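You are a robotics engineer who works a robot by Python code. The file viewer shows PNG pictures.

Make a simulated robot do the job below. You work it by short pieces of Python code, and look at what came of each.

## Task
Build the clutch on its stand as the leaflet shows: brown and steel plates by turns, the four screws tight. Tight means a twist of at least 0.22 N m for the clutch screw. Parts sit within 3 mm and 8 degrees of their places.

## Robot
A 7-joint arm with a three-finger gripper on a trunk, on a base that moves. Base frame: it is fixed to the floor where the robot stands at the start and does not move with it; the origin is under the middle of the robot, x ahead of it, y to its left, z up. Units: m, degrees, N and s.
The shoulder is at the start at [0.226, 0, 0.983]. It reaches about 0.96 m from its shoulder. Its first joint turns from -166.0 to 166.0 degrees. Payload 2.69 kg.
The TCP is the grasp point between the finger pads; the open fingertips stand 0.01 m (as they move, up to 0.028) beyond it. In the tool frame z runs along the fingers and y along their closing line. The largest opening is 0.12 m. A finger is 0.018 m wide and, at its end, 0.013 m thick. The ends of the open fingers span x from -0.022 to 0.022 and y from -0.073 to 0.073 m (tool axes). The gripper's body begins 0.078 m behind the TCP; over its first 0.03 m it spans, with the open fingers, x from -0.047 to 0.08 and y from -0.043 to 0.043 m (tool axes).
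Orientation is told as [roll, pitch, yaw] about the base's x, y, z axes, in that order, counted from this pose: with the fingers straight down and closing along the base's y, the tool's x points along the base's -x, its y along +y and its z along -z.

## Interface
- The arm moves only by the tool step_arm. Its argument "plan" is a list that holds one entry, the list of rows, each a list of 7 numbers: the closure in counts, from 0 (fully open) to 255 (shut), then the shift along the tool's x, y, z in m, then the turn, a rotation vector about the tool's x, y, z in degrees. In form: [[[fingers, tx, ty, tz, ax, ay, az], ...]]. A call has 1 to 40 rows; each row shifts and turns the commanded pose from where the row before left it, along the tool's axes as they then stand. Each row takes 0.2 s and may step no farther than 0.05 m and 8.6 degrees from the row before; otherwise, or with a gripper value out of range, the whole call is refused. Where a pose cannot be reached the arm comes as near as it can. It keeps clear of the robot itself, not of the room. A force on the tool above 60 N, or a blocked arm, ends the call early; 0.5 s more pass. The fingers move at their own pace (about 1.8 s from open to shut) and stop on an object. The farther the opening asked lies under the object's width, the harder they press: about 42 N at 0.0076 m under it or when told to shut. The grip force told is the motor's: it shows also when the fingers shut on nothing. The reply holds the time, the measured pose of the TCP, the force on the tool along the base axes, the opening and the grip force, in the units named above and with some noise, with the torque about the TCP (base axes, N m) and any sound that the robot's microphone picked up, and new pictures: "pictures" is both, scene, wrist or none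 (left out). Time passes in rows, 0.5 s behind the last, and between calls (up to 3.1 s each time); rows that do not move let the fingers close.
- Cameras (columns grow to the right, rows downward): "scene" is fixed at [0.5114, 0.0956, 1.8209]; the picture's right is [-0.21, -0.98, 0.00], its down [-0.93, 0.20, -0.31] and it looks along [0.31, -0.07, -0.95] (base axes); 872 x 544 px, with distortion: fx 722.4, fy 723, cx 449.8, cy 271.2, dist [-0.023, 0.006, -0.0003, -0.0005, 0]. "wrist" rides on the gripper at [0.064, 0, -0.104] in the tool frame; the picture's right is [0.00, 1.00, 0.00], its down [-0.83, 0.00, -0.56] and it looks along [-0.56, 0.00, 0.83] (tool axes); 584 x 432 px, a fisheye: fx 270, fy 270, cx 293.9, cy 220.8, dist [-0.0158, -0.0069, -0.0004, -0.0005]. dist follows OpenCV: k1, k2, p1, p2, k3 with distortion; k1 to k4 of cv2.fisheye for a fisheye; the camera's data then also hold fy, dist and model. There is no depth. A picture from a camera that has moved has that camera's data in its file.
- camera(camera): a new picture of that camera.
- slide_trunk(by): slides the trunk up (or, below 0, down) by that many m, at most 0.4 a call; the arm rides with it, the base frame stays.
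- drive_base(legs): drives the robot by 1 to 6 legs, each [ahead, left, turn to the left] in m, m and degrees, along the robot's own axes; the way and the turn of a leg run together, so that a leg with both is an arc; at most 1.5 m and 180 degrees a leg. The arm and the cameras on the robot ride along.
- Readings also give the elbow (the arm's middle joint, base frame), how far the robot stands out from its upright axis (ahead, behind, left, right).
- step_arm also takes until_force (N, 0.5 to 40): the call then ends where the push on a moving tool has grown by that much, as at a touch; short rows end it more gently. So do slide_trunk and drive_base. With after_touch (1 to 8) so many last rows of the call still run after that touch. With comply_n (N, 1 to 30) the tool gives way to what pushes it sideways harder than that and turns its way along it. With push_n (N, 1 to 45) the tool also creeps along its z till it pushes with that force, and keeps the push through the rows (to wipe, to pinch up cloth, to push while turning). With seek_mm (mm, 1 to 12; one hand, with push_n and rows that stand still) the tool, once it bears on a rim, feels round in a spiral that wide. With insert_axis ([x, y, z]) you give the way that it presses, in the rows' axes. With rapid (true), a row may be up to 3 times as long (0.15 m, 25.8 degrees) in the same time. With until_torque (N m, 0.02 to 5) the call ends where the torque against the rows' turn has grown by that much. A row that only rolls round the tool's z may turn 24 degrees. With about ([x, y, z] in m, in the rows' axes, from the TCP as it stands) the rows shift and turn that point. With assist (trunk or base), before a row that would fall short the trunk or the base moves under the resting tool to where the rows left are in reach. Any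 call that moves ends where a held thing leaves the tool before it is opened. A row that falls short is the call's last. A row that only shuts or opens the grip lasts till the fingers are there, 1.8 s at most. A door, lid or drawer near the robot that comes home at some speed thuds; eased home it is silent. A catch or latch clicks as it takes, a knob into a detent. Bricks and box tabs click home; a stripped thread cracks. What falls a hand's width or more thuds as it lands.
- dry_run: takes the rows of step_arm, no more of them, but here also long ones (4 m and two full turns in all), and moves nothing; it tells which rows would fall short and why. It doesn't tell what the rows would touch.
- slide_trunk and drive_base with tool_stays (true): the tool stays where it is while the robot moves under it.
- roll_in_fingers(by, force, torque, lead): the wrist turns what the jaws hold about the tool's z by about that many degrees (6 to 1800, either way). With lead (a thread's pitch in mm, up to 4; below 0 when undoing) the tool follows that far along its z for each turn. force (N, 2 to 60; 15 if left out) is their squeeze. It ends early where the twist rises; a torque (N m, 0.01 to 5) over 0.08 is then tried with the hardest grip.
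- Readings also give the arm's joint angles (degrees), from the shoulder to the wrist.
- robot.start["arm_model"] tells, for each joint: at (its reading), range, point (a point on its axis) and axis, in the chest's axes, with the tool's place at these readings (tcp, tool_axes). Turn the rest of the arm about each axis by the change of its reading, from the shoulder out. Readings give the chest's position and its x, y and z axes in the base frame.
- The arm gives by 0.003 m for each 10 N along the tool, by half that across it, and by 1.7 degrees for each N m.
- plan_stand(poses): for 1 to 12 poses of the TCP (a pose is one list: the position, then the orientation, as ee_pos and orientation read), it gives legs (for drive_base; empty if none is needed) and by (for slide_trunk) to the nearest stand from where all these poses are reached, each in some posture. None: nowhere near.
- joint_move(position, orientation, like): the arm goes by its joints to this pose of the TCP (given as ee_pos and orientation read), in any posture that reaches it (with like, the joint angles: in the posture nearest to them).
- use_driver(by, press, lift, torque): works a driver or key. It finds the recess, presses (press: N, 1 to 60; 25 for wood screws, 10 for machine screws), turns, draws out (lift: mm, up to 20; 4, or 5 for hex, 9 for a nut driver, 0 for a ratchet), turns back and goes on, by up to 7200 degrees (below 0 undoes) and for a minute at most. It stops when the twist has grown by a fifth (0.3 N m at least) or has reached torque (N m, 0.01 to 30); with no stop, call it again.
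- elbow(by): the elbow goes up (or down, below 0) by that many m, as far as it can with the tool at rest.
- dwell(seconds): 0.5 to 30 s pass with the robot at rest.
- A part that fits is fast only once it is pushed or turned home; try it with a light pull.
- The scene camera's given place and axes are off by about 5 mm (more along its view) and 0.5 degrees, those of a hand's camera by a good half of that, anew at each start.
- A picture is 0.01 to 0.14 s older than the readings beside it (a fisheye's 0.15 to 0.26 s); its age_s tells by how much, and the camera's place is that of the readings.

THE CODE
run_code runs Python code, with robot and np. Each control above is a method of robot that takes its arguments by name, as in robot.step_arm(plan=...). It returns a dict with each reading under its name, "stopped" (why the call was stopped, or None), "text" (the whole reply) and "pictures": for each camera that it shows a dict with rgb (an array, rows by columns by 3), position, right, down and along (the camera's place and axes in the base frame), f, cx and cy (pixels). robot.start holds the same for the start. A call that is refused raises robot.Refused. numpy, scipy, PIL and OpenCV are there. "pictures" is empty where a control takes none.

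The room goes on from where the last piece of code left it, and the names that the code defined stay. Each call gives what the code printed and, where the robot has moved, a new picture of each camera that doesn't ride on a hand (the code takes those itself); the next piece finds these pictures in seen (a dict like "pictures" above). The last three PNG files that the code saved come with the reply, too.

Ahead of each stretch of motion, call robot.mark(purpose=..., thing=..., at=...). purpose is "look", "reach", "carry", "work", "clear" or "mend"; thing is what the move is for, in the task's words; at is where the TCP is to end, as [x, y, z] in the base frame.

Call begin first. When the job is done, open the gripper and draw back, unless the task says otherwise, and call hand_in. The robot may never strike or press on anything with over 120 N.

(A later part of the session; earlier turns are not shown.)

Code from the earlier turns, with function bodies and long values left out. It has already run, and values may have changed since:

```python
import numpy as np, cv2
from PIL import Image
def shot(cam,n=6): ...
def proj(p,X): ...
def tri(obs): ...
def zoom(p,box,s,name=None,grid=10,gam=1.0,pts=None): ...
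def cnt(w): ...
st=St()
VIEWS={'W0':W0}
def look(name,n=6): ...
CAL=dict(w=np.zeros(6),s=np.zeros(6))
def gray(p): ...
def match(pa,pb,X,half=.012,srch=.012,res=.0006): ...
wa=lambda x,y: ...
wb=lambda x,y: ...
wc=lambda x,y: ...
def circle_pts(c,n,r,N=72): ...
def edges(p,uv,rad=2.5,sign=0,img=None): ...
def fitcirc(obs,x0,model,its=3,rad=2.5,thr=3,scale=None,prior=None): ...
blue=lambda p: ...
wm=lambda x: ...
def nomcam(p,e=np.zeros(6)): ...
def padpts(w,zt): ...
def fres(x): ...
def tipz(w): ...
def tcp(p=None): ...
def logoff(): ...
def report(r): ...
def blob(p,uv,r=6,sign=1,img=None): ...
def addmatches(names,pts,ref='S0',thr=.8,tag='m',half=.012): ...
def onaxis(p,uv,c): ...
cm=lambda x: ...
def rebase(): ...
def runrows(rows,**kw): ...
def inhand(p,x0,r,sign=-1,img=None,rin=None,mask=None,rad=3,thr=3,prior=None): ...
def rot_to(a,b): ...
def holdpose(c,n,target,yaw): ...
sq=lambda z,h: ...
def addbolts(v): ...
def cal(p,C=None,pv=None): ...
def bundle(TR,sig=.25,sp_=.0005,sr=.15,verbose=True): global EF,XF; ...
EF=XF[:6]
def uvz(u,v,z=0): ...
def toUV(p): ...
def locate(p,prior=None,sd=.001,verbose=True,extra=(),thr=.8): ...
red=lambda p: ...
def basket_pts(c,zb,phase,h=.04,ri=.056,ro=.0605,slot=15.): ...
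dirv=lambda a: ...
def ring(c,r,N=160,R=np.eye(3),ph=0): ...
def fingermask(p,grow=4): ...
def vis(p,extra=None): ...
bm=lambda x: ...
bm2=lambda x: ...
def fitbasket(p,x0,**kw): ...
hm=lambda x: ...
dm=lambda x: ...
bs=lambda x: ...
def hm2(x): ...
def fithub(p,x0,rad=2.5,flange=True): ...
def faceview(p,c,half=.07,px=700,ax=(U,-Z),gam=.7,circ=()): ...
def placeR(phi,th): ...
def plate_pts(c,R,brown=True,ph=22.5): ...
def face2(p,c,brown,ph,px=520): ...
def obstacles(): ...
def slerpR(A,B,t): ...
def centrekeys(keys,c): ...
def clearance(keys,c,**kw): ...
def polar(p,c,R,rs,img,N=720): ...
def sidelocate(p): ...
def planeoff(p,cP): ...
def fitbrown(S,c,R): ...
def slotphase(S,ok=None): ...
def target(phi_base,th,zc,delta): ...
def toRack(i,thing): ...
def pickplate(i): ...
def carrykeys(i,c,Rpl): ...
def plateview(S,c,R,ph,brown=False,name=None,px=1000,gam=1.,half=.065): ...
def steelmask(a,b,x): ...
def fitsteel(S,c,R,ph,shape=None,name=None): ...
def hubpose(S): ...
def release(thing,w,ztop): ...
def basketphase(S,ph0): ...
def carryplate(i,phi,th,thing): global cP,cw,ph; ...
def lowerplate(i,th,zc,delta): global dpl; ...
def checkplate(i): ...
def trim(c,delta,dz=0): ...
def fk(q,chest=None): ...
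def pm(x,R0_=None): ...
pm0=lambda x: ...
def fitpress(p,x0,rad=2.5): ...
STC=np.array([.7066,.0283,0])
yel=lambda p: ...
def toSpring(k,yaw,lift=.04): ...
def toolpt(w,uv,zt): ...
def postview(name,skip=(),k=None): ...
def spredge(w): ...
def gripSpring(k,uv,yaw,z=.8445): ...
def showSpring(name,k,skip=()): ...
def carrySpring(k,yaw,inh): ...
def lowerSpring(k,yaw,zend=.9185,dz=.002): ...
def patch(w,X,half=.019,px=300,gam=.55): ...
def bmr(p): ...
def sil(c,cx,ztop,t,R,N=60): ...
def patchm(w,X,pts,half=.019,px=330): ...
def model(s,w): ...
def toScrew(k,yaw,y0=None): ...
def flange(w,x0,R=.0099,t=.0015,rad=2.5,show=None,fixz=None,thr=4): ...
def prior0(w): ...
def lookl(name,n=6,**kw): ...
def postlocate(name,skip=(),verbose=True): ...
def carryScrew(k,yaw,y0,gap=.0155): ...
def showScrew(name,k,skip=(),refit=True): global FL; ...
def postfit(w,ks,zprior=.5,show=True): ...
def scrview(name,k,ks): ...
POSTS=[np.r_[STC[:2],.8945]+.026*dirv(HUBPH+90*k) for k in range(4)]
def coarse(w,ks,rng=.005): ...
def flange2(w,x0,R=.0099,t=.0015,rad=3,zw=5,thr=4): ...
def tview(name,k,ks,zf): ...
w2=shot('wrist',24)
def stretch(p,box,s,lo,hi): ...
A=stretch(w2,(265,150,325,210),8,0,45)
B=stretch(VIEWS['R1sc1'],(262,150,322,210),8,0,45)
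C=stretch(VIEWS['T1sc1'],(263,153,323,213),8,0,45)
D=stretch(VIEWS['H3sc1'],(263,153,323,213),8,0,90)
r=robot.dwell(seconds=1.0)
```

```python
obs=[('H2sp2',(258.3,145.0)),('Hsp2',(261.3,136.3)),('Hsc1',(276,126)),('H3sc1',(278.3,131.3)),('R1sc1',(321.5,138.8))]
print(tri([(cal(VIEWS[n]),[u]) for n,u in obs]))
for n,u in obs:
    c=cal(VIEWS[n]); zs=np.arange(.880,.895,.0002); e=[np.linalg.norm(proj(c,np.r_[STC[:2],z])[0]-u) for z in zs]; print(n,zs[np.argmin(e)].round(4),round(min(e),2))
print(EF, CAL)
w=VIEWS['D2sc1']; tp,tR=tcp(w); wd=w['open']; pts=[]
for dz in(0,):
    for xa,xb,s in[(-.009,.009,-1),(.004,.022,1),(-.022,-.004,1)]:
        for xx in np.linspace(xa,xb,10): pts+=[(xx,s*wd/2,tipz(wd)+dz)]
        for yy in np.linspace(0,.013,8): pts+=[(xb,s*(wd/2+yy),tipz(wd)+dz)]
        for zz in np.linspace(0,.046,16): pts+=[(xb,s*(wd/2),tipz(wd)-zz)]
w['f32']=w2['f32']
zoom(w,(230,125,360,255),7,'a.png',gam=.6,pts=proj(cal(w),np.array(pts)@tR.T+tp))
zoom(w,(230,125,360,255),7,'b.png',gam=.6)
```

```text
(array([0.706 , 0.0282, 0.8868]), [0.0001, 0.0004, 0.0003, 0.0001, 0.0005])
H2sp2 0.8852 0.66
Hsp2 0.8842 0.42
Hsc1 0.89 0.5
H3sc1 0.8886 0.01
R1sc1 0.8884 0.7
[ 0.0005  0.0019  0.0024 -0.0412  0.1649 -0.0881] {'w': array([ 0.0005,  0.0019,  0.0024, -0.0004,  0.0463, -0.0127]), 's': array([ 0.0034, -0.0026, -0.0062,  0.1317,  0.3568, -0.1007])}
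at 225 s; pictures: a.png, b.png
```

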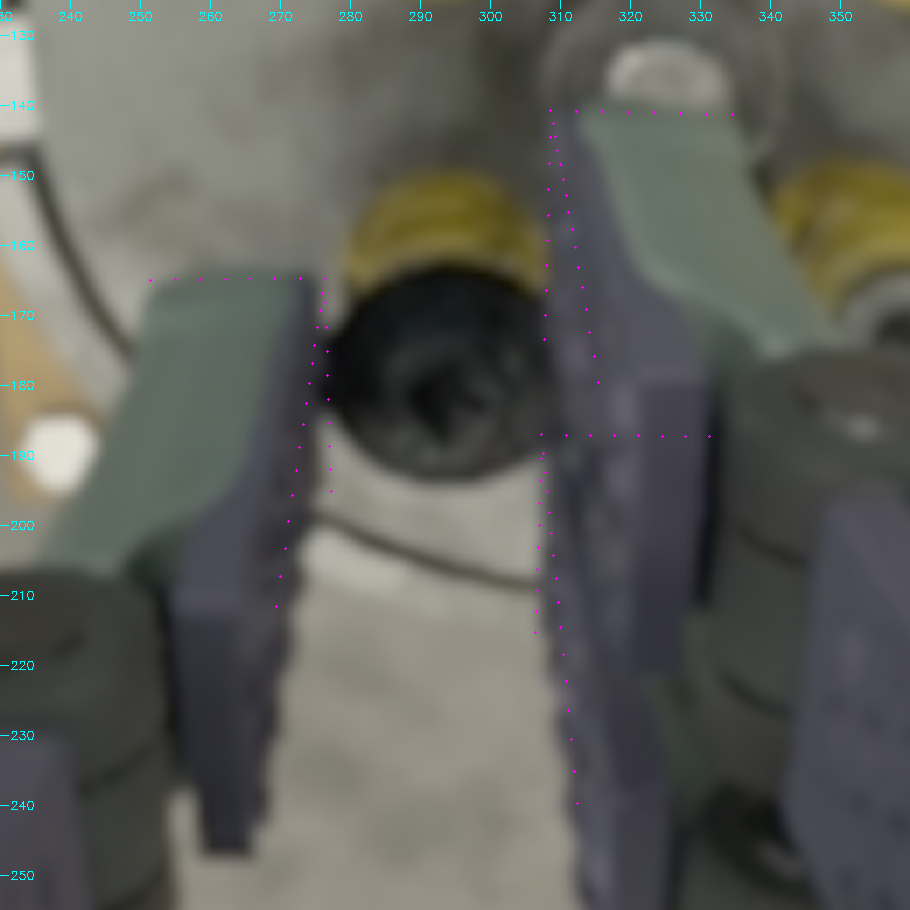

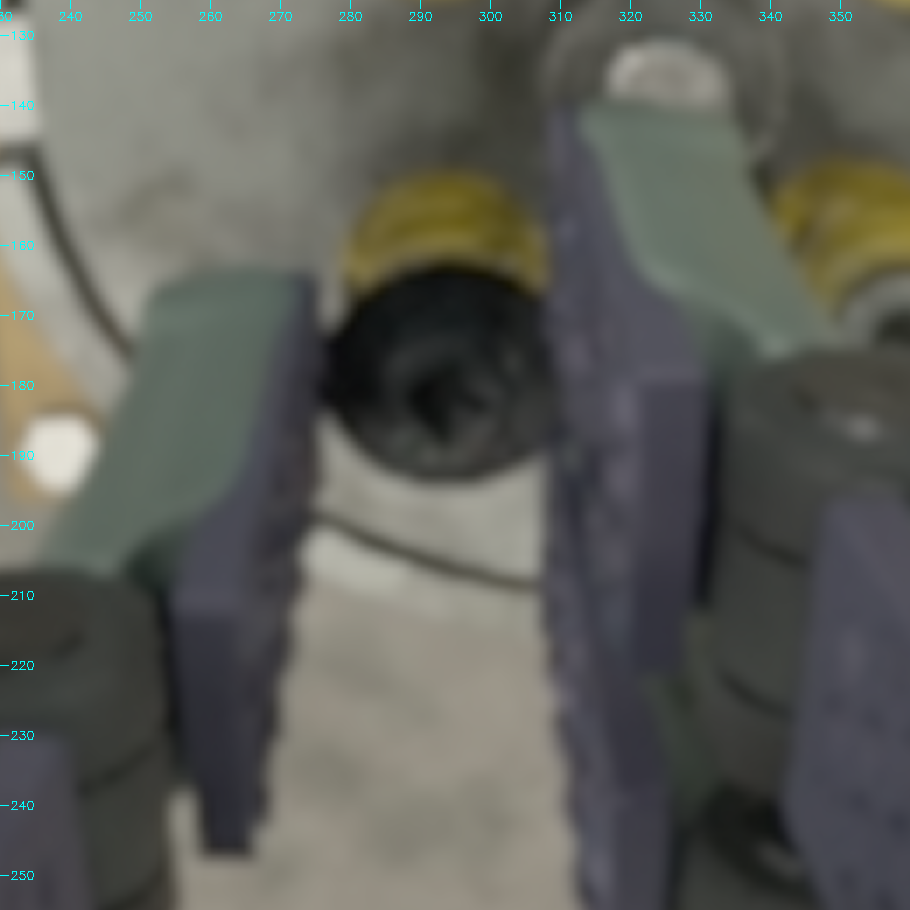

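```python
g=cnt(.004)
r=runrows([[st.g,0,0,.001,0,0,0],[g,0,0,.0004,0,0,0],[g,0,0,0,0,0,0],[g,0,0,0,0,0,0]])
w,x0=tview('G2sc1',2,(0,1,3),.899)
```

```text
t 225.8 tcp [0.684  0.0126 0.928 ] [  0.12   0.04 -99.76] -cmd mm [-0.9 -0.1  0.3] F [-0.6, 0.2, 3.2] T [0.01, 0.0, 0.02] open 0.0089 gf 18.9 stop None
   read [0.6849, 0.0136, 0.9265] [0.2, 0.1, -99.8] q [-67.2, 111.3, 73.6, 119.2, 63.6, 92.8, -135.9] elb z 1.131 {'mean force': [-0.27, -0.01, 3.87], "joints allow a turn about the tool's z of": [310.0, -40.0]}
  coarse [140.0567   0.0005  -0.0005]
  postfit shift mm [-0.19  0.26  1.1 ] hub turn -0.14 dr [0.17 0.12] med 0.2 [40, 40, 40, 40, 13, 3] tcp [0.6848 0.0129 0.9287]
  screw axis in tool [ 0.07  0.88 29.67]
at 226 s; pictures: scene, a.png
```

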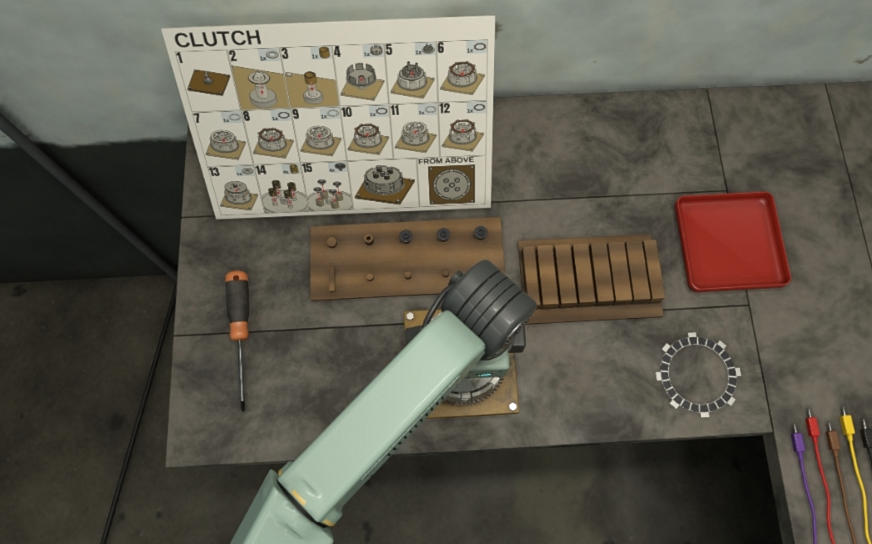

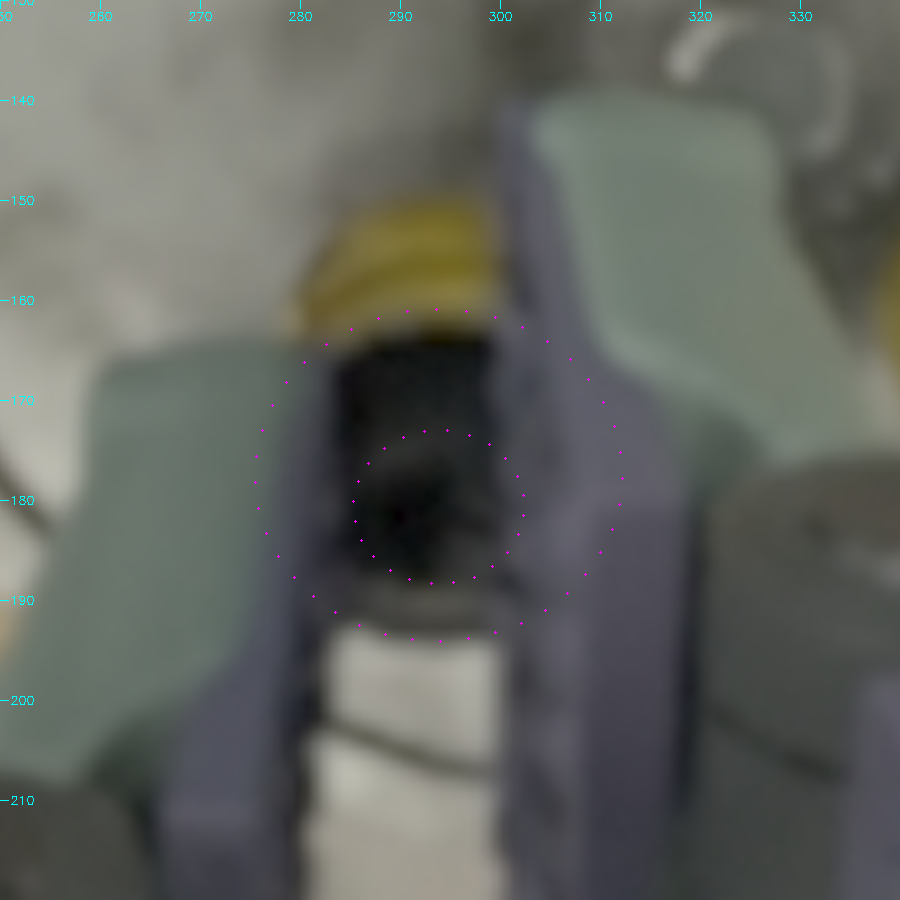

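```python
rows=[[st.g,0,0,0,0,0,a] for a in [12]+[22]*12+[16,8]]
try:
    r=runrows(rows,about=[0,.0007,0],until_torque=.15)
except robot.Refused as e:
    print('refused',e); r=runrows(rows,until_torque=.15)
w=lookl('T2sc1'); zoom(w,(230,110,360,240),7,'a.png',gam=.6)
```

```text
t 229.3 tcp [0.6831 0.0127 0.9275] [ -0.16  -0.18 -40.14] -cmd mm [-1.7 -0.2 -1.2] F [-0.1, 0.9, 3.0] T [0.03, 0.02, 0.01] open 0.0083 gf 18.8 stop None
   read [0.6852, 0.0136, 0.9273] [-0.2, -0.2, -40.4] q [-63.6, 101.3, 68.4, 119.1, 69.2, 102.5, 160.3] elb z 1.072 {"joints allow a turn about the tool's z of": [10.0, -120.0]}
  locate n 21 inl 15 med 0.56 shift mm [ 1.   0.7 -0. ] [ 0.01 -0.01  0.3 ] sd [0.32 0.33 0.26]
  vis tcp [0.6843 0.0136 0.9275] [ -0.15  -0.18 -39.85]
at 229 s; pictures: scene, a.png
```

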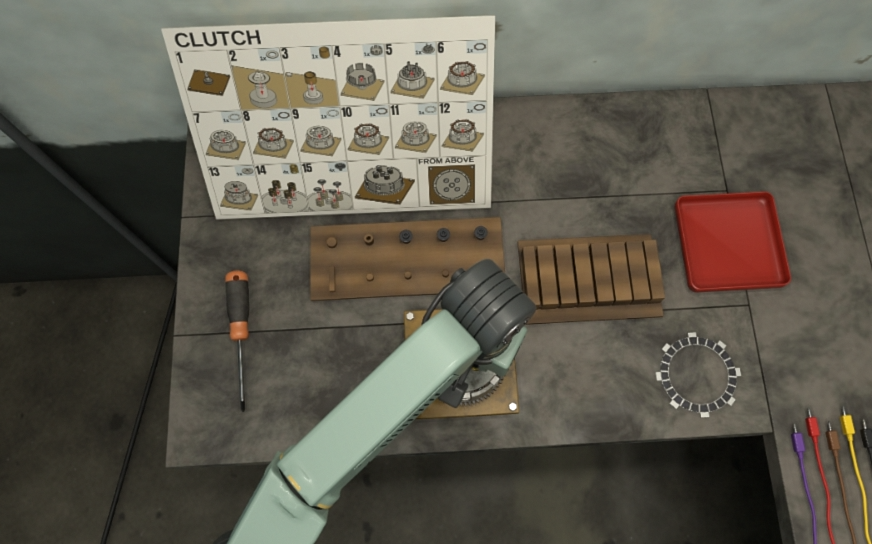

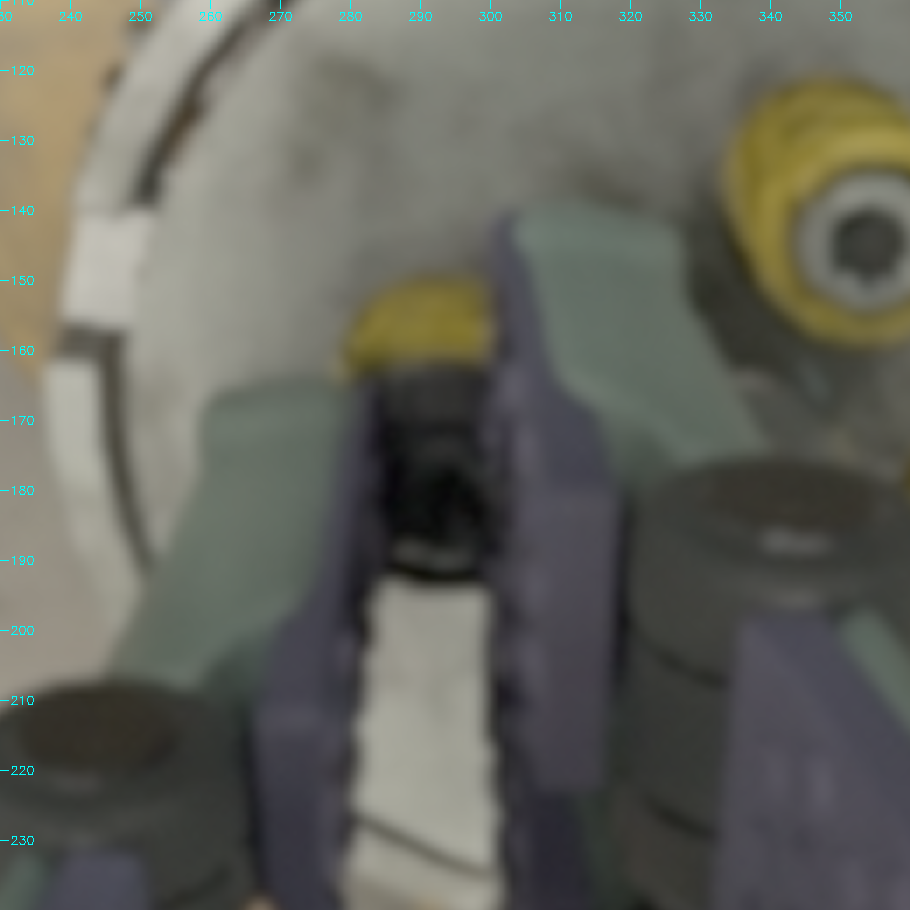

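```python
AB=[0,.0007,0]; GO=cnt(.016); GS=cnt(.004)
def prof(a,mx=23.5):
    n=int(np.ceil((abs(a)+mx*.9)/mx)); wts=np.r_[.55,np.ones(max(n-2,0)),.55] if n>2 else np.ones(max(1,int(np.ceil(abs(a)/mx)))); v=a*wts/wts.sum()
    return v if np.abs(v).max()<=mx+.4 else np.full(n+1,a/(n+1))
def back(a,dz=.0007,lift=.0035,g=GS,dxy=(0,0)):
    rows=[[GO,0,0,-lift*.5,0,0,0],[GO,dxy[0],dxy[1],-lift*.5,0,0,0]]+[[GO,0,0,0,0,0,-float(x)] for x in prof(a)]+[[GO,0,0,lift-.0008,0,0,0],[g,0,0,.0008+dz,0,0,0],[g,0,0,0,0,0,0],[g,0,0,0,0,0,0]]
    return runrows(rows,about=AB)
def stroke(a,tq=.15,mx=23.5): return runrows([[st.g,0,0,0,0,0,float(x)] for x in prof(a,mx)],about=AB,until_torque=tq)
print(prof(300))
r=back(300,dz=.0005)
w,x0=tview('G3sc1',2,(0,1,3),.8983)
```

```text
[12.5954 22.9008 22.9008 22.9008 22.9008 22.9008 22.9008 22.9008 22.9008 22.9008 22.9008 22.9008 22.9008 12.5954]
t 233.3 tcp [0.6835 0.0137 0.928 ] [  0.01  -0.34 -99.75] -cmd mm [-0.8  0.1  1. ] F [-0.1, 0.3, 4.4] T [0.04, -0.04, -0.04] open 0.008 gf 16.5 stop None
   read [0.6848, 0.0141, 0.9278] [0.2, -0.5, -100.0] q [-67.6, 112.1, 74.2, 119.2, 62.9, 91.7, -135.3] elb z 1.135 {'mean force': [-0.39, 0.08, 4.13], "joints allow a turn about the tool's z of": [310.0, -40.0]}
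  coarse [132.1367  -0.      -0.001 ]
  postfit shift mm [ 0.13 -0.11  0.54] hub turn -0.9 dr [0.19 0.17] med 0.19 [40, 40, 40, 40, 14, 5] tcp [0.6843 0.0128 0.9287]
  screw axis in tool [ 0.69  1.13 30.42]
at 233 s; pictures: scene, a.png
```

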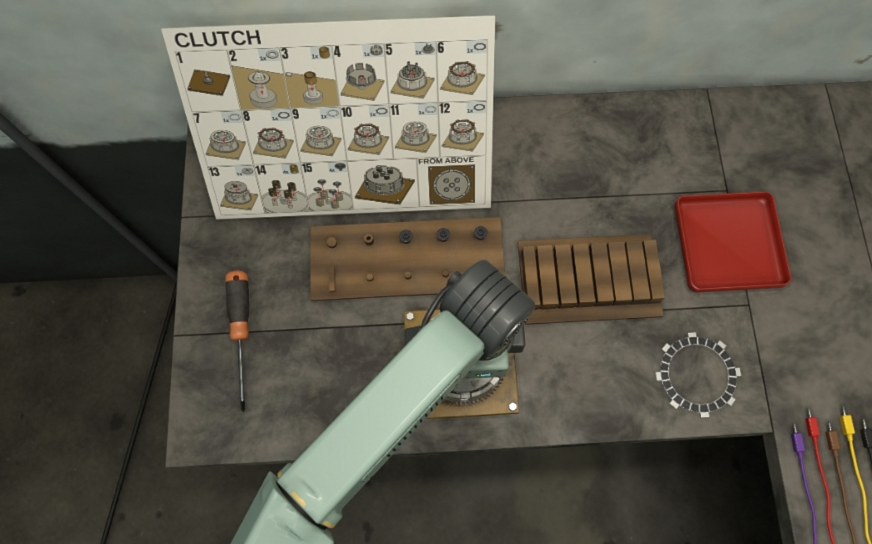

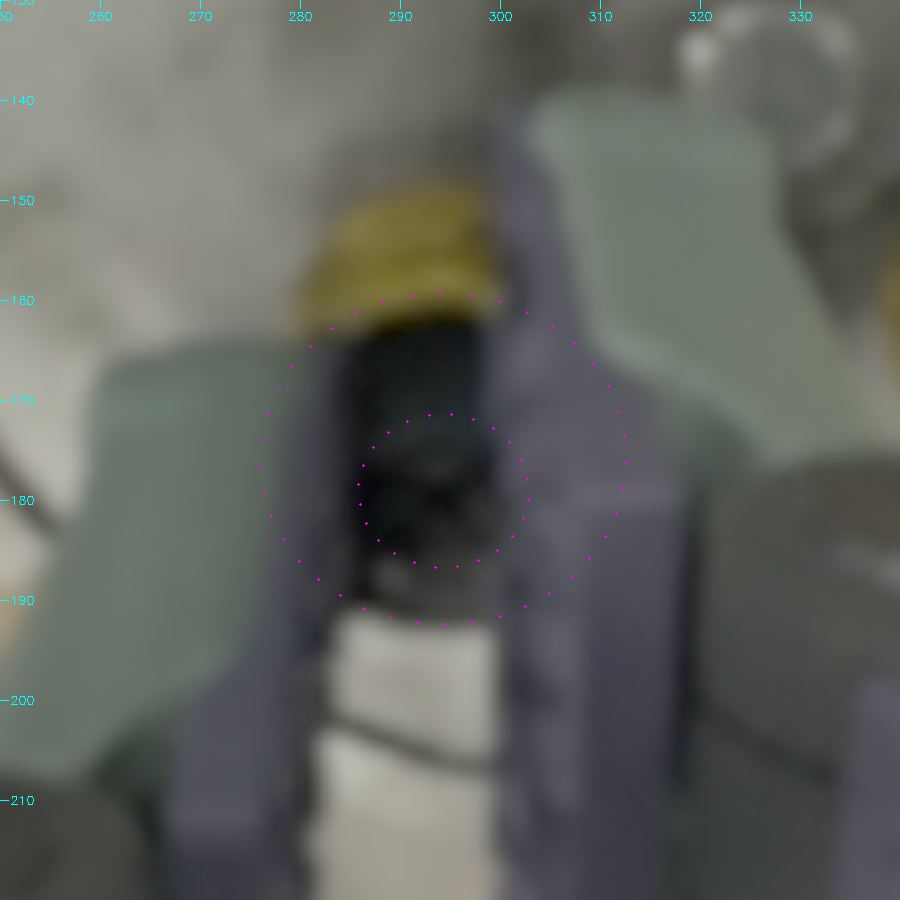

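```python
def prof_edges(w,c=293):
    g=gray(w)[140:215,c-2:c+3].mean(1); d=np.gradient(g); y=yel(w)[140:215,c-2:c+3].mean(1); dy=np.gradient(y)
    sub=lambda d,i:140+i+.5*(d[i-1]-d[i+1])/(d[i-1]-2*d[i]+d[i+1])
    a=sub(dy,int(np.argmax(dy[3:16]))+3); b=sub(d,int(np.argmin(d[15:30]))+15); e=sub(d,int(np.argmax(d[45:60]))+45); f=sub(g,int(np.argmin(g[60:72]))+60)
    return np.round([a,b,e,f,b-a,f-e],2)
r=stroke(300)
if not r['stopped']:
    r=back(300,dz=.0006); w,x0=tview('G4sc1',2,(0,1,3),.8977)
    for n in('G2sc1','G3sc1','G4sc1'): print(n,prof_edges(VIEWS[n]))
else:
    w=lookl('T3sc1'); zoom(w,(230,110,360,240),7,'a.png',gam=.6)
```

```text
t 236.5 tcp [0.6838 0.0123 0.9268] [ -0.37  -0.07 -40.11] -cmd mm [-0.5 -0.4 -2. ] F [-0.7, -1.1, 3.5] T [0.02, 0.03, 0.01] open 0.0077 gf 14.1 stop None
   read [0.6855, 0.0133, 0.9272] [-0.3, -0.1, -40.2] q [-63.5, 101.2, 68.8, 119.1, 69.2, 102.3, 160.2] elb z 1.0696 {"joints allow a turn about the tool's z of": [10.0, -120.0]}
t 240.6 tcp [0.6838 0.0131 0.9265] [  0.15  -0.08 -99.76] -cmd mm [-0.5  0.3 -1.7] F [-1.9, 0.6, 4.4] T [0.02, 0.03, -0.05] open 0.0081 gf 23.3 stop None
   read [0.685, 0.0139, 0.9269] [0.2, -0.2, -100.1] q [-66.3, 108.5, 72.6, 119.4, 65.4, 95.0, -137.1] elb z 1.1148 {'mean force': [-1.7, 0.43, 2.86], "joints allow a turn about the tool's z of": [310.0, -40.0]}
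  coarse [124.4393  -0.      -0.0005]
  postfit shift mm [0.14 0.15 0.95] hub turn -1.1 dr [0.19 0.19] med 0.18 [40, 40, 40, 40, 11, 0] tcp [0.6845 0.0132 0.9279]
  screw axis in tool [ 0.2   0.85 30.24]
G2sc1 [150.41 162.04 194.54 206.01  11.64  11.47]
G3sc1 [148.82 160.34 193.03 205.47  11.52  12.44]
G4sc1 [150.16 161.45 194.17 206.86  11.29  12.69]
at 241 s; pictures: scene, a.png
```

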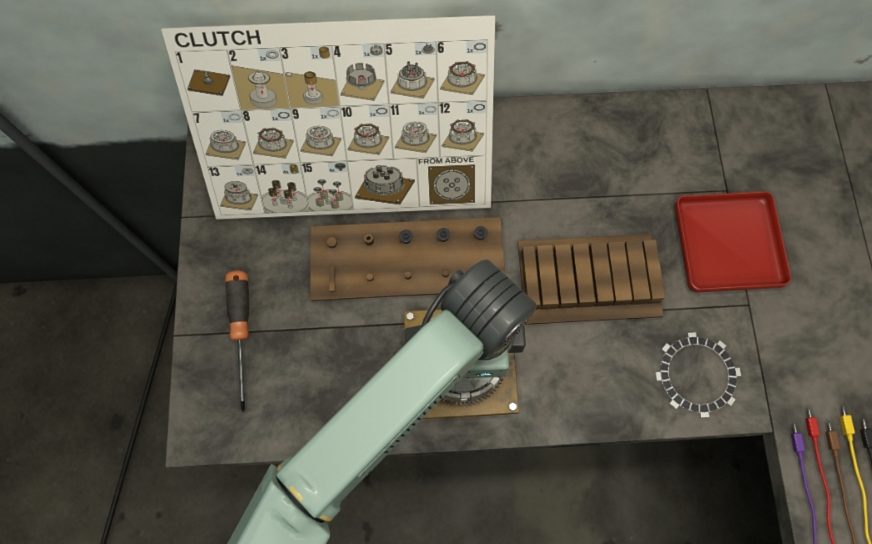

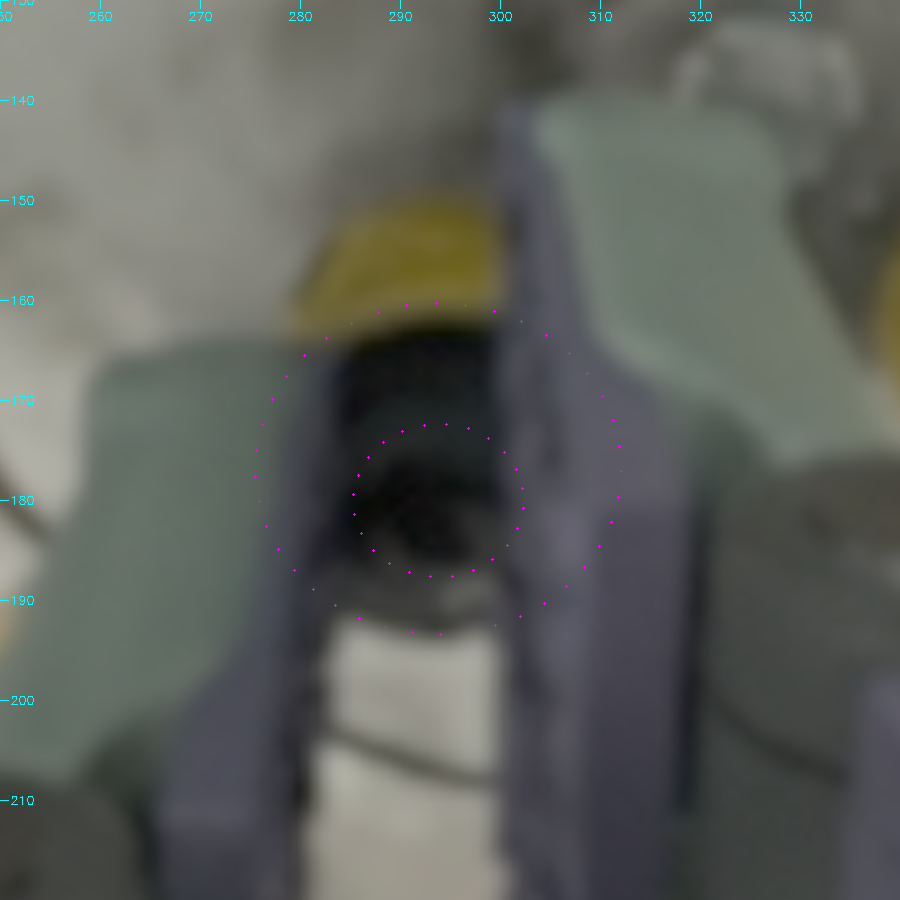

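```python
GS=cnt(.003)
def cycle(n,a=300):
    for i in range(n):
        r=stroke(a,tq=.13)
        if r['stopped']: return r
        if abs(r['wrist_torque'][2])>.09: print('torque high'); return r
        r=back(a,dz=.0007)
        if not(.0068<r['opening']<.0105) or np.hypot(*r['mean force'][:2])>5 or not(.8<r['mean force'][2]<7): print('check'); return r
    return r
r=cycle(2)
w=lookl('T4sc1'); zoom(w,(230,110,360,240),7,'a.png',gam=.6); print(r['text'][-250:])
```

```text
t 243.8 tcp [0.6835 0.0124 0.9263] [ -0.06   0.14 -40.05] -cmd mm [-1.  -0.8 -1.6] F [-1.4, -0.1, 1.6] T [0.03, 0.08, 0.04] open 0.0075 gf 27.0 stop None
   read [0.6842, 0.0139, 0.9258] [-0.1, 0.1, -40.0] q [-63.9, 103.0, 69.3, 119.0, 68.2, 101.3, 160.5] elb z 1.0776 {"joints allow a turn about the tool's z of": [10.0, -110.0]}
t 247.8 tcp [0.6852 0.0139 0.9262] [  0.08  -0.22 -99.61] -cmd mm [ 0.7  0.7 -1. ] F [-2.3, 1.3, 5.0] T [0.04, 0.04, -0.05] open 0.0081 gf 26.9 stop None
   read [0.6832, 0.0131, 0.9257] [0.2, -0.1, -99.7] q [-66.9, 110.3, 73.3, 119.3, 64.2, 93.6, -136.4] elb z 1.1225 {'mean force': [-1.8, 0.1, 4.66], "joints allow a turn about the tool's z of": [310.0, -40.0]}
t 251.2 tcp [0.6843 0.0135 0.9265] [ -0.32   0.07 -40.09] -cmd mm [-0.2  0.3 -0.7] F [-0.7, -0.8, 0.3] T [0.03, 0.04, 0.03] open 0.0077 gf 26.2 stop None
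   read [0.6842, 0.0132, 0.9255] [-0.2, 0.0, -40.2] q [-63.1, 100.2, 68.0, 119.1, 69.7, 103.6, 159.8] elb z 1.0626 {"joints allow a turn about the tool's z of": [10.0, -130.0]}
t 255.6 tcp [0.6851 0.0141 0.9252] [  0.18   0.24 -99.83] -cmd mm [ 0.6  0.9 -1.3] F [-0.6, 0.4, 3.6] T [0.0, -0.03, -0.01] open 0.0077 gf 28.2 stop None
   read [0.6837, 0.0135, 0.925] [0.3, 0.0, -99.9] q [-67.2, 111.0, 73.7, 119.4, 64.0, 92.9, -136.0] elb z 1.1258 {'mean force': [-0.83, 0.39, 3.35], "joints allow a turn about the tool's z of": [310.0, -40.0]}
  locate n 12 inl 12 med 0.16 shift mm [-0.3 -1.2 -0.1] [-0.07 -0.01  0.02] sd [0.32 0.25 0.25]
  vis tcp [0.6849 0.0128 0.9252] [  0.2    0.17 -99.81]
-40.0]
trunk travel left (down, up): [-0.565, 0.048]
robot x, y, heading: [0.069, -0.0004, -0.1]
stands out: [0.663, 0.306, 0.366, 0.306]
chest position: [0.1956, -0.0006, 0.9882]
chest axes: [[1.0, 0.0, 0.0003], [0.0, 1.0, 0.0], [-0.0003, 0.0, 1.0]]
at 256 s; pictures: scene, a.png
```

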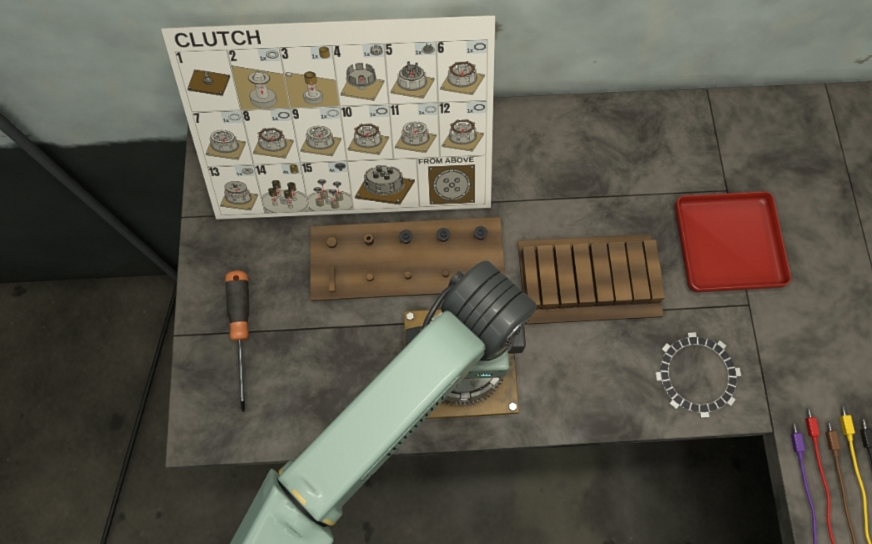

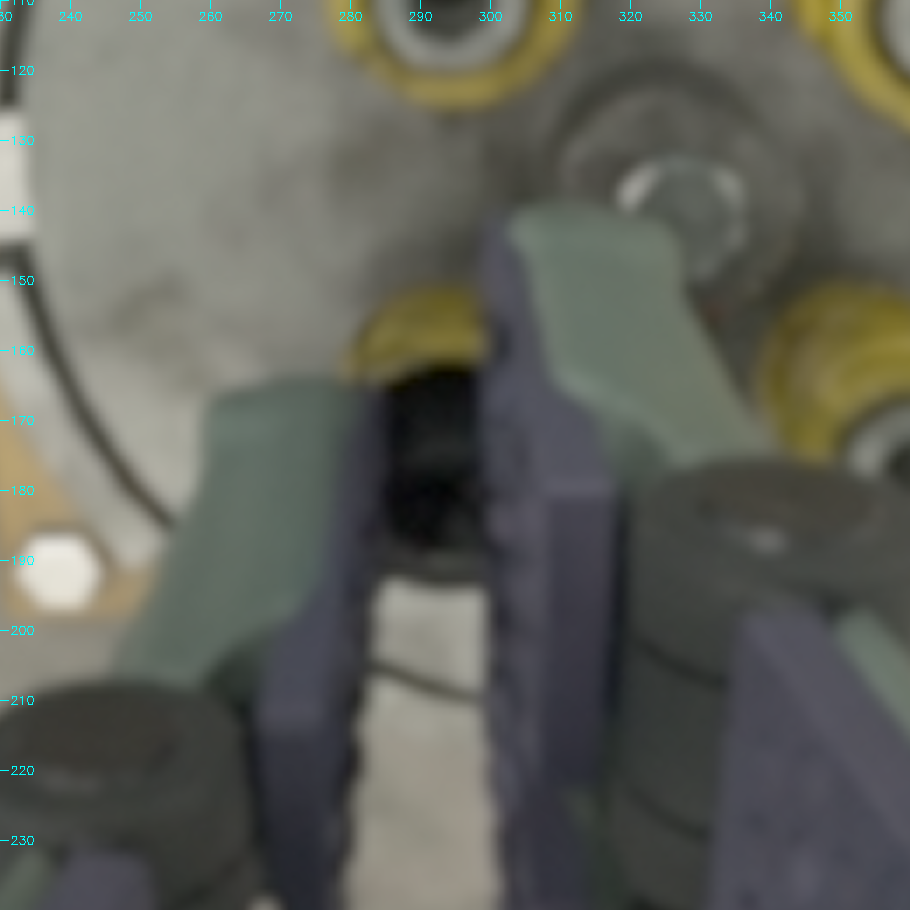

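```python
print(prof_edges(w))
r=cycle(1)
w=lookl('T5sc1'); zoom(w,(230,110,360,240),7,'a.png',gam=.6); print(r['text'][-350:])
```

```text
[151.13 161.2  194.33 208.48  10.07  14.15]
t 257.3 tcp [0.6855 0.0149 0.9256] [ -0.22  -0.02 158.92] -cmd mm [0.6 2.2 0.4] F [1.2, 1.7, 0.7] T [0.02, -0.11, 0.06] open 0.0077 gf 28.0 stop stopped in row 7: the torque grew by the amount asked; the commanded pose is now the measured one
   read [0.6857, 0.0162, 0.9253] [-0.3, 0.0, 158.7] q [-64.7, 104.3, 70.5, 119.2, 67.9, 99.5, -37.4] elb z 1.0896 {"joints allow a turn about the tool's z of": [210.0, -100.0], 'stopped in row 7': 'the torque grew by the amount asked; the commanded pose is now the measured one'}
  locate: too few 0
  vis tcp [0.6856 0.0156 0.9258] [ -0.22  -0.02 158.92]
.0]
trunk travel left (down, up): [-0.564, 0.049]
robot x, y, heading: [0.0691, -0.0004, -0.1]
stands out: [0.7, 0.306, 0.367, 0.306]
chest position: [0.1952, 0.0007, 0.9906]
chest axes: [[1.0, 0.0, 0.0001], [0.0, 1.0, -0.0002], [-0.0001, 0.0002, 1.0]]
stopped in row 7: the torque grew by the amount asked; the commanded pose is now the measured one
at 257 s; pictures: scene, a.png
```

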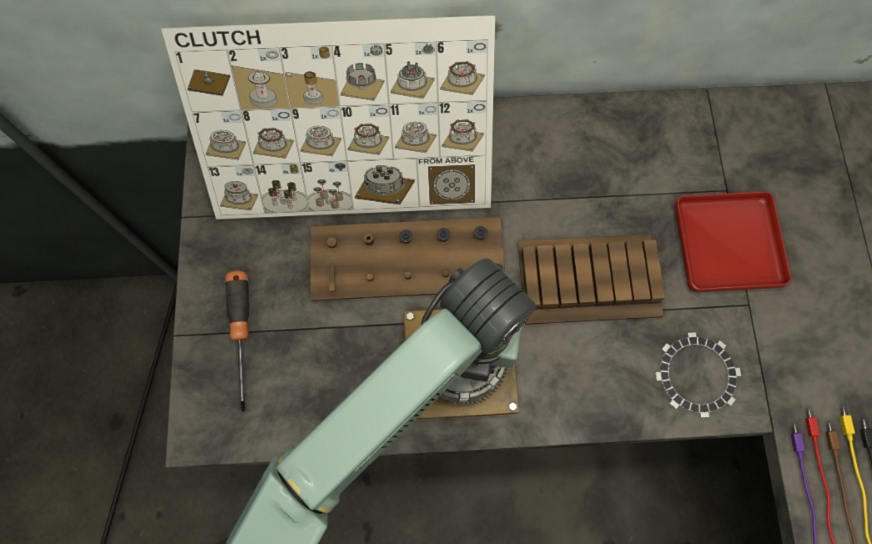

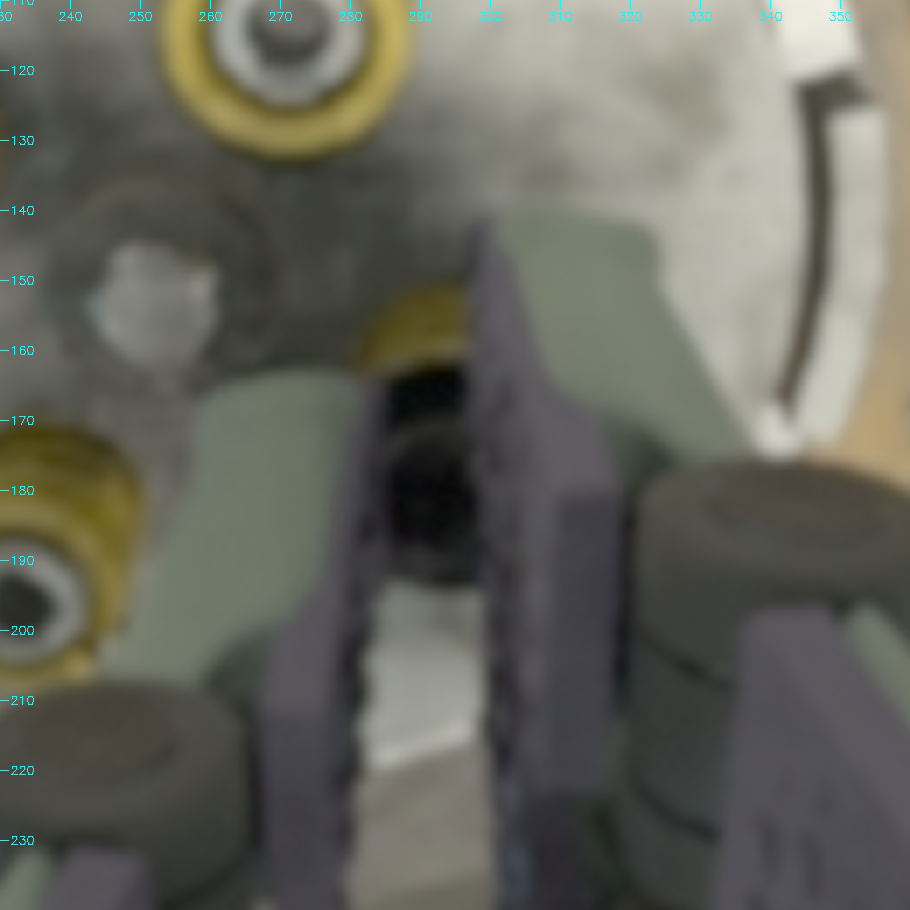

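```python
r=runrows([[255,0,0,.0008,0,0,0],[255,0,0,0,0,0,0],[255,0,0,0,0,0,0]])
t0=r['wrist_torque'][2]
r=runrows([[255,0,0,0,0,0,2.]]*14,about=AB,until_torque=.31); print(r['text'][-200:])
w=look('T6sc1'); locate(w,prior=prior0(w),sd=.0015); print(tcp(w)[0]); zoom(w,(200,80,390,240),5,'a.png',gam=.6,pts=proj(cal(w),np.vstack([ring(q,.0052,24) for q in POSTS])))
```

```text
t 258.1 tcp [0.6854 0.0148 0.9256] [ -0.28   0.01 158.94] -cmd mm [-0.2 -0.8  0.6] F [0.5, 3.1, 2.9] T [0.07, -0.1, 0.05] open 0.0077 gf 28.0 stop None
   read [0.6856, 0.0161, 0.9252] [-0.3, 0.0, 158.8] q [-64.7, 104.3, 70.5, 119.2, 68.0, 99.5, -37.5] elb z 1.0896 {'mean force': [0.84, 2.67, 2.42], "joints allow a turn about the tool's z of": [210.0, -100.0]}
t 262.1 tcp [0.6862 0.0143 0.9252] [ -0.05  -0.29 131.23] -cmd mm [ 0.6 -1.2  0.3] F [0.9, 1.3, 3.4] T [0.06, 0.04, 0.17] open 0.0104 gf 38.6 stop None
   read [0.6858, 0.0157, 0.925] [-0.1, -0.4, 131.1] q [-64.2, 103.8, 70.3, 118.8, 68.0, 100.3, -10.0] elb z 1.085 {"joints allow a turn about the tool's z of": [180.0, -100.0]}
 x, y, heading: [0.0691, -0.0004, -0.1]
stands out: [0.682, 0.306, 0.365, 0.306]
chest position: [0.1957, -0.0001, 0.9879]
chest axes: [[1.0, 0.0, 0.0002], [0.0, 1.0, -0.0001], [-0.0002, 0.0001, 1.0]]
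  locate n 25 inl 23 med 0.26 shift mm [-0.7 -0.7  0.2] [-0.05  0.02  0.14] sd [0.34 0.31 0.23]
[0.6853 0.0135 0.9254]
at 262 s; pictures: scene, a.png
```

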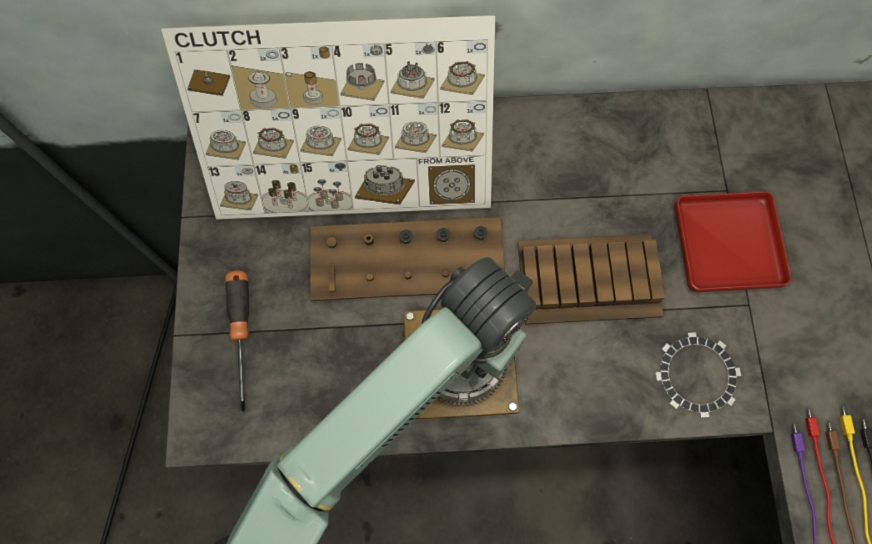

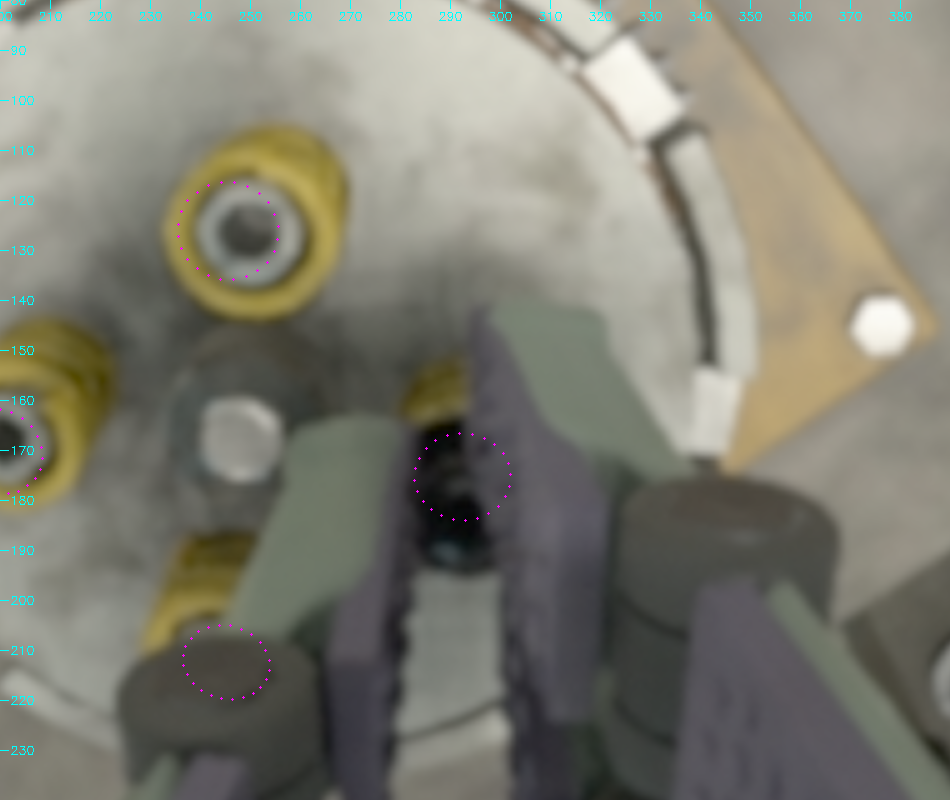

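```python
rebase(); g=cnt(.027)
r=runrows([[cnt(.016),0,0,-.002,0,0,0],[g,0,0,-.0015,0,0,-8],[g,0,0,0,0,0,-12],[g,0,0,0,0,0,-5],[g,0,0,0,0,0,0]])
w=look('R6sc1'); locate(w,prior=prior0(w),sd=.0015); print(tcp(w)[0]); pvb=w['pv'].copy()
coarse(w,(0,1,3)); PP=postfit(w,(0,1,3),zprior=.1)
zoom(w,(200,80,390,240),5,'a.png',gam=.6,pts=proj(cal(w),np.vstack([ring(q,.0052,24) for q in PP])))
```

```text
t 263.3 tcp [0.6849 0.014  0.9285] [ -0.07  -0.24 155.92] -cmd mm [-1.2 -0.4 -0.3] F [0.1, 0.7, 0.2] T [0.01, 0.02, 0.01] open 0.0272 gf 0.3 stop None
   read [0.6839, 0.0139, 0.9287] [-0.1, -0.2, 155.8] q [-65.7, 107.7, 71.8, 118.8, 65.7, 96.8, -33.1] elb z 1.1072 {"joints allow a turn about the tool's z of": [210.0, -80.0]}
  locate n 12 inl 4 med 0.86 shift mm [-3.2 -0.2 -0.7] [ 0.    0.01 -0.12] sd [0.45 0.34 0.53]
[0.6817 0.0139 0.9278]
  coarse [137.3939   0.0045  -0.    ]
  postfit shift mm [-0.06 -0.47  0.  ] hub turn -1.28 dr [0.09 0.17] med 0.19 [40, 40, 1, 0, 40, 40] tcp [0.6862 0.0134 0.9278]
at 263 s; pictures: scene, a.png
```

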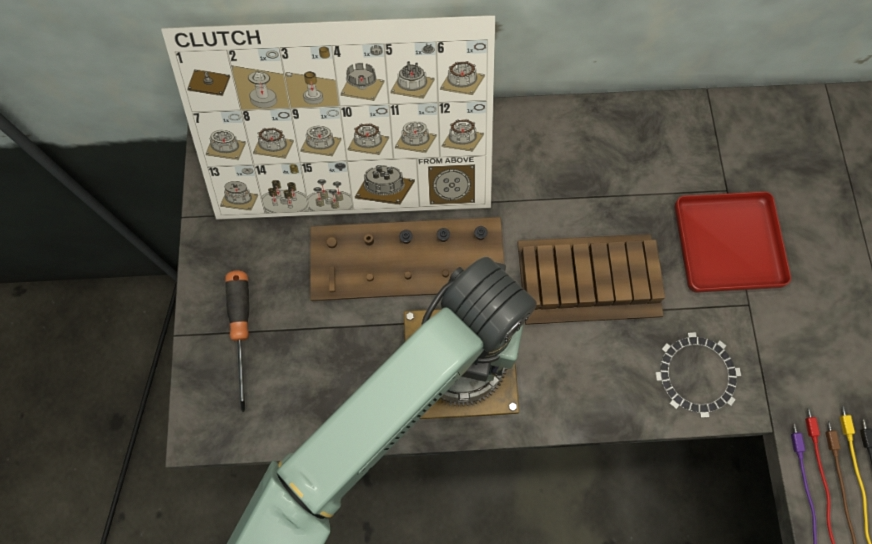

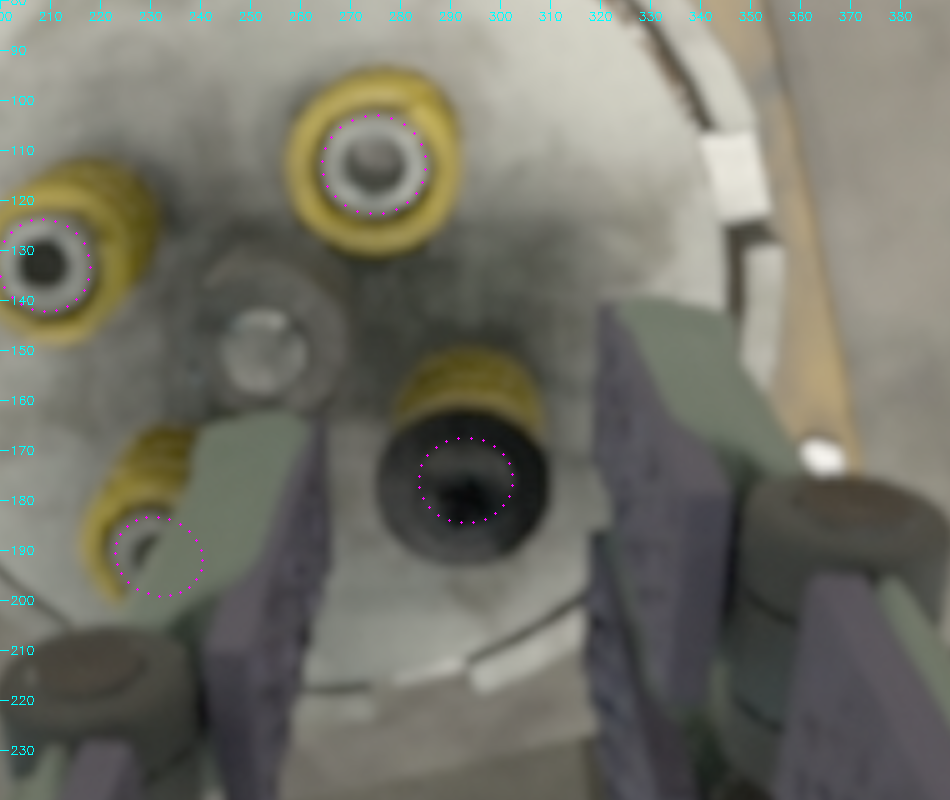

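```python
tp,tR=tcp(w); xf,uv=flange2(w,(np.r_[PP[2][:2],.8965]-tp)@tR,R=.0097,t=.001)
dx,dy=xf[0]+.0004,xf[1]-.0004; dz=tp[2]-.9233; print(dx,dy,dz)
g=cnt(.024)
r=runrows([[g,dx,dy,dz*.4,0,0,0],[g,0,0,dz*.6,0,0,0],[255,0,0,0,0,0,0],[255,0,0,0,0,0,0],[255,0,0,0,0,0,0]])
w=look('G7sc1'); zoom(w,(230,110,360,240),7,'a.png',gam=.6)
```

```text
flange tool mm [-1.07  0.09 31.34] n 60 med 0.39
-0.0006653751000183527 -0.00030584330819028046 0.004489341715228523
t 265.3 tcp [0.6853 0.0135 0.9254] [ -0.21  -0.09 156.08] -cmd mm [-0.4 -0.5  2.1] F [0.0, 0.9, 4.3] T [-0.02, 0.06, 0.14] open 0.0076 gf 41.8 stop None
   read [0.6834, 0.0159, 0.9251] [-0.2, -0.2, 156.0] q [-65.8, 107.5, 72.1, 119.0, 65.9, 96.6, -33.3] elb z 1.108 {'mean force': [-1.2, 1.15, 4.68], "joints allow a turn about the tool's z of": [210.0, -80.0]}
at 265 s; pictures: scene, a.png
```

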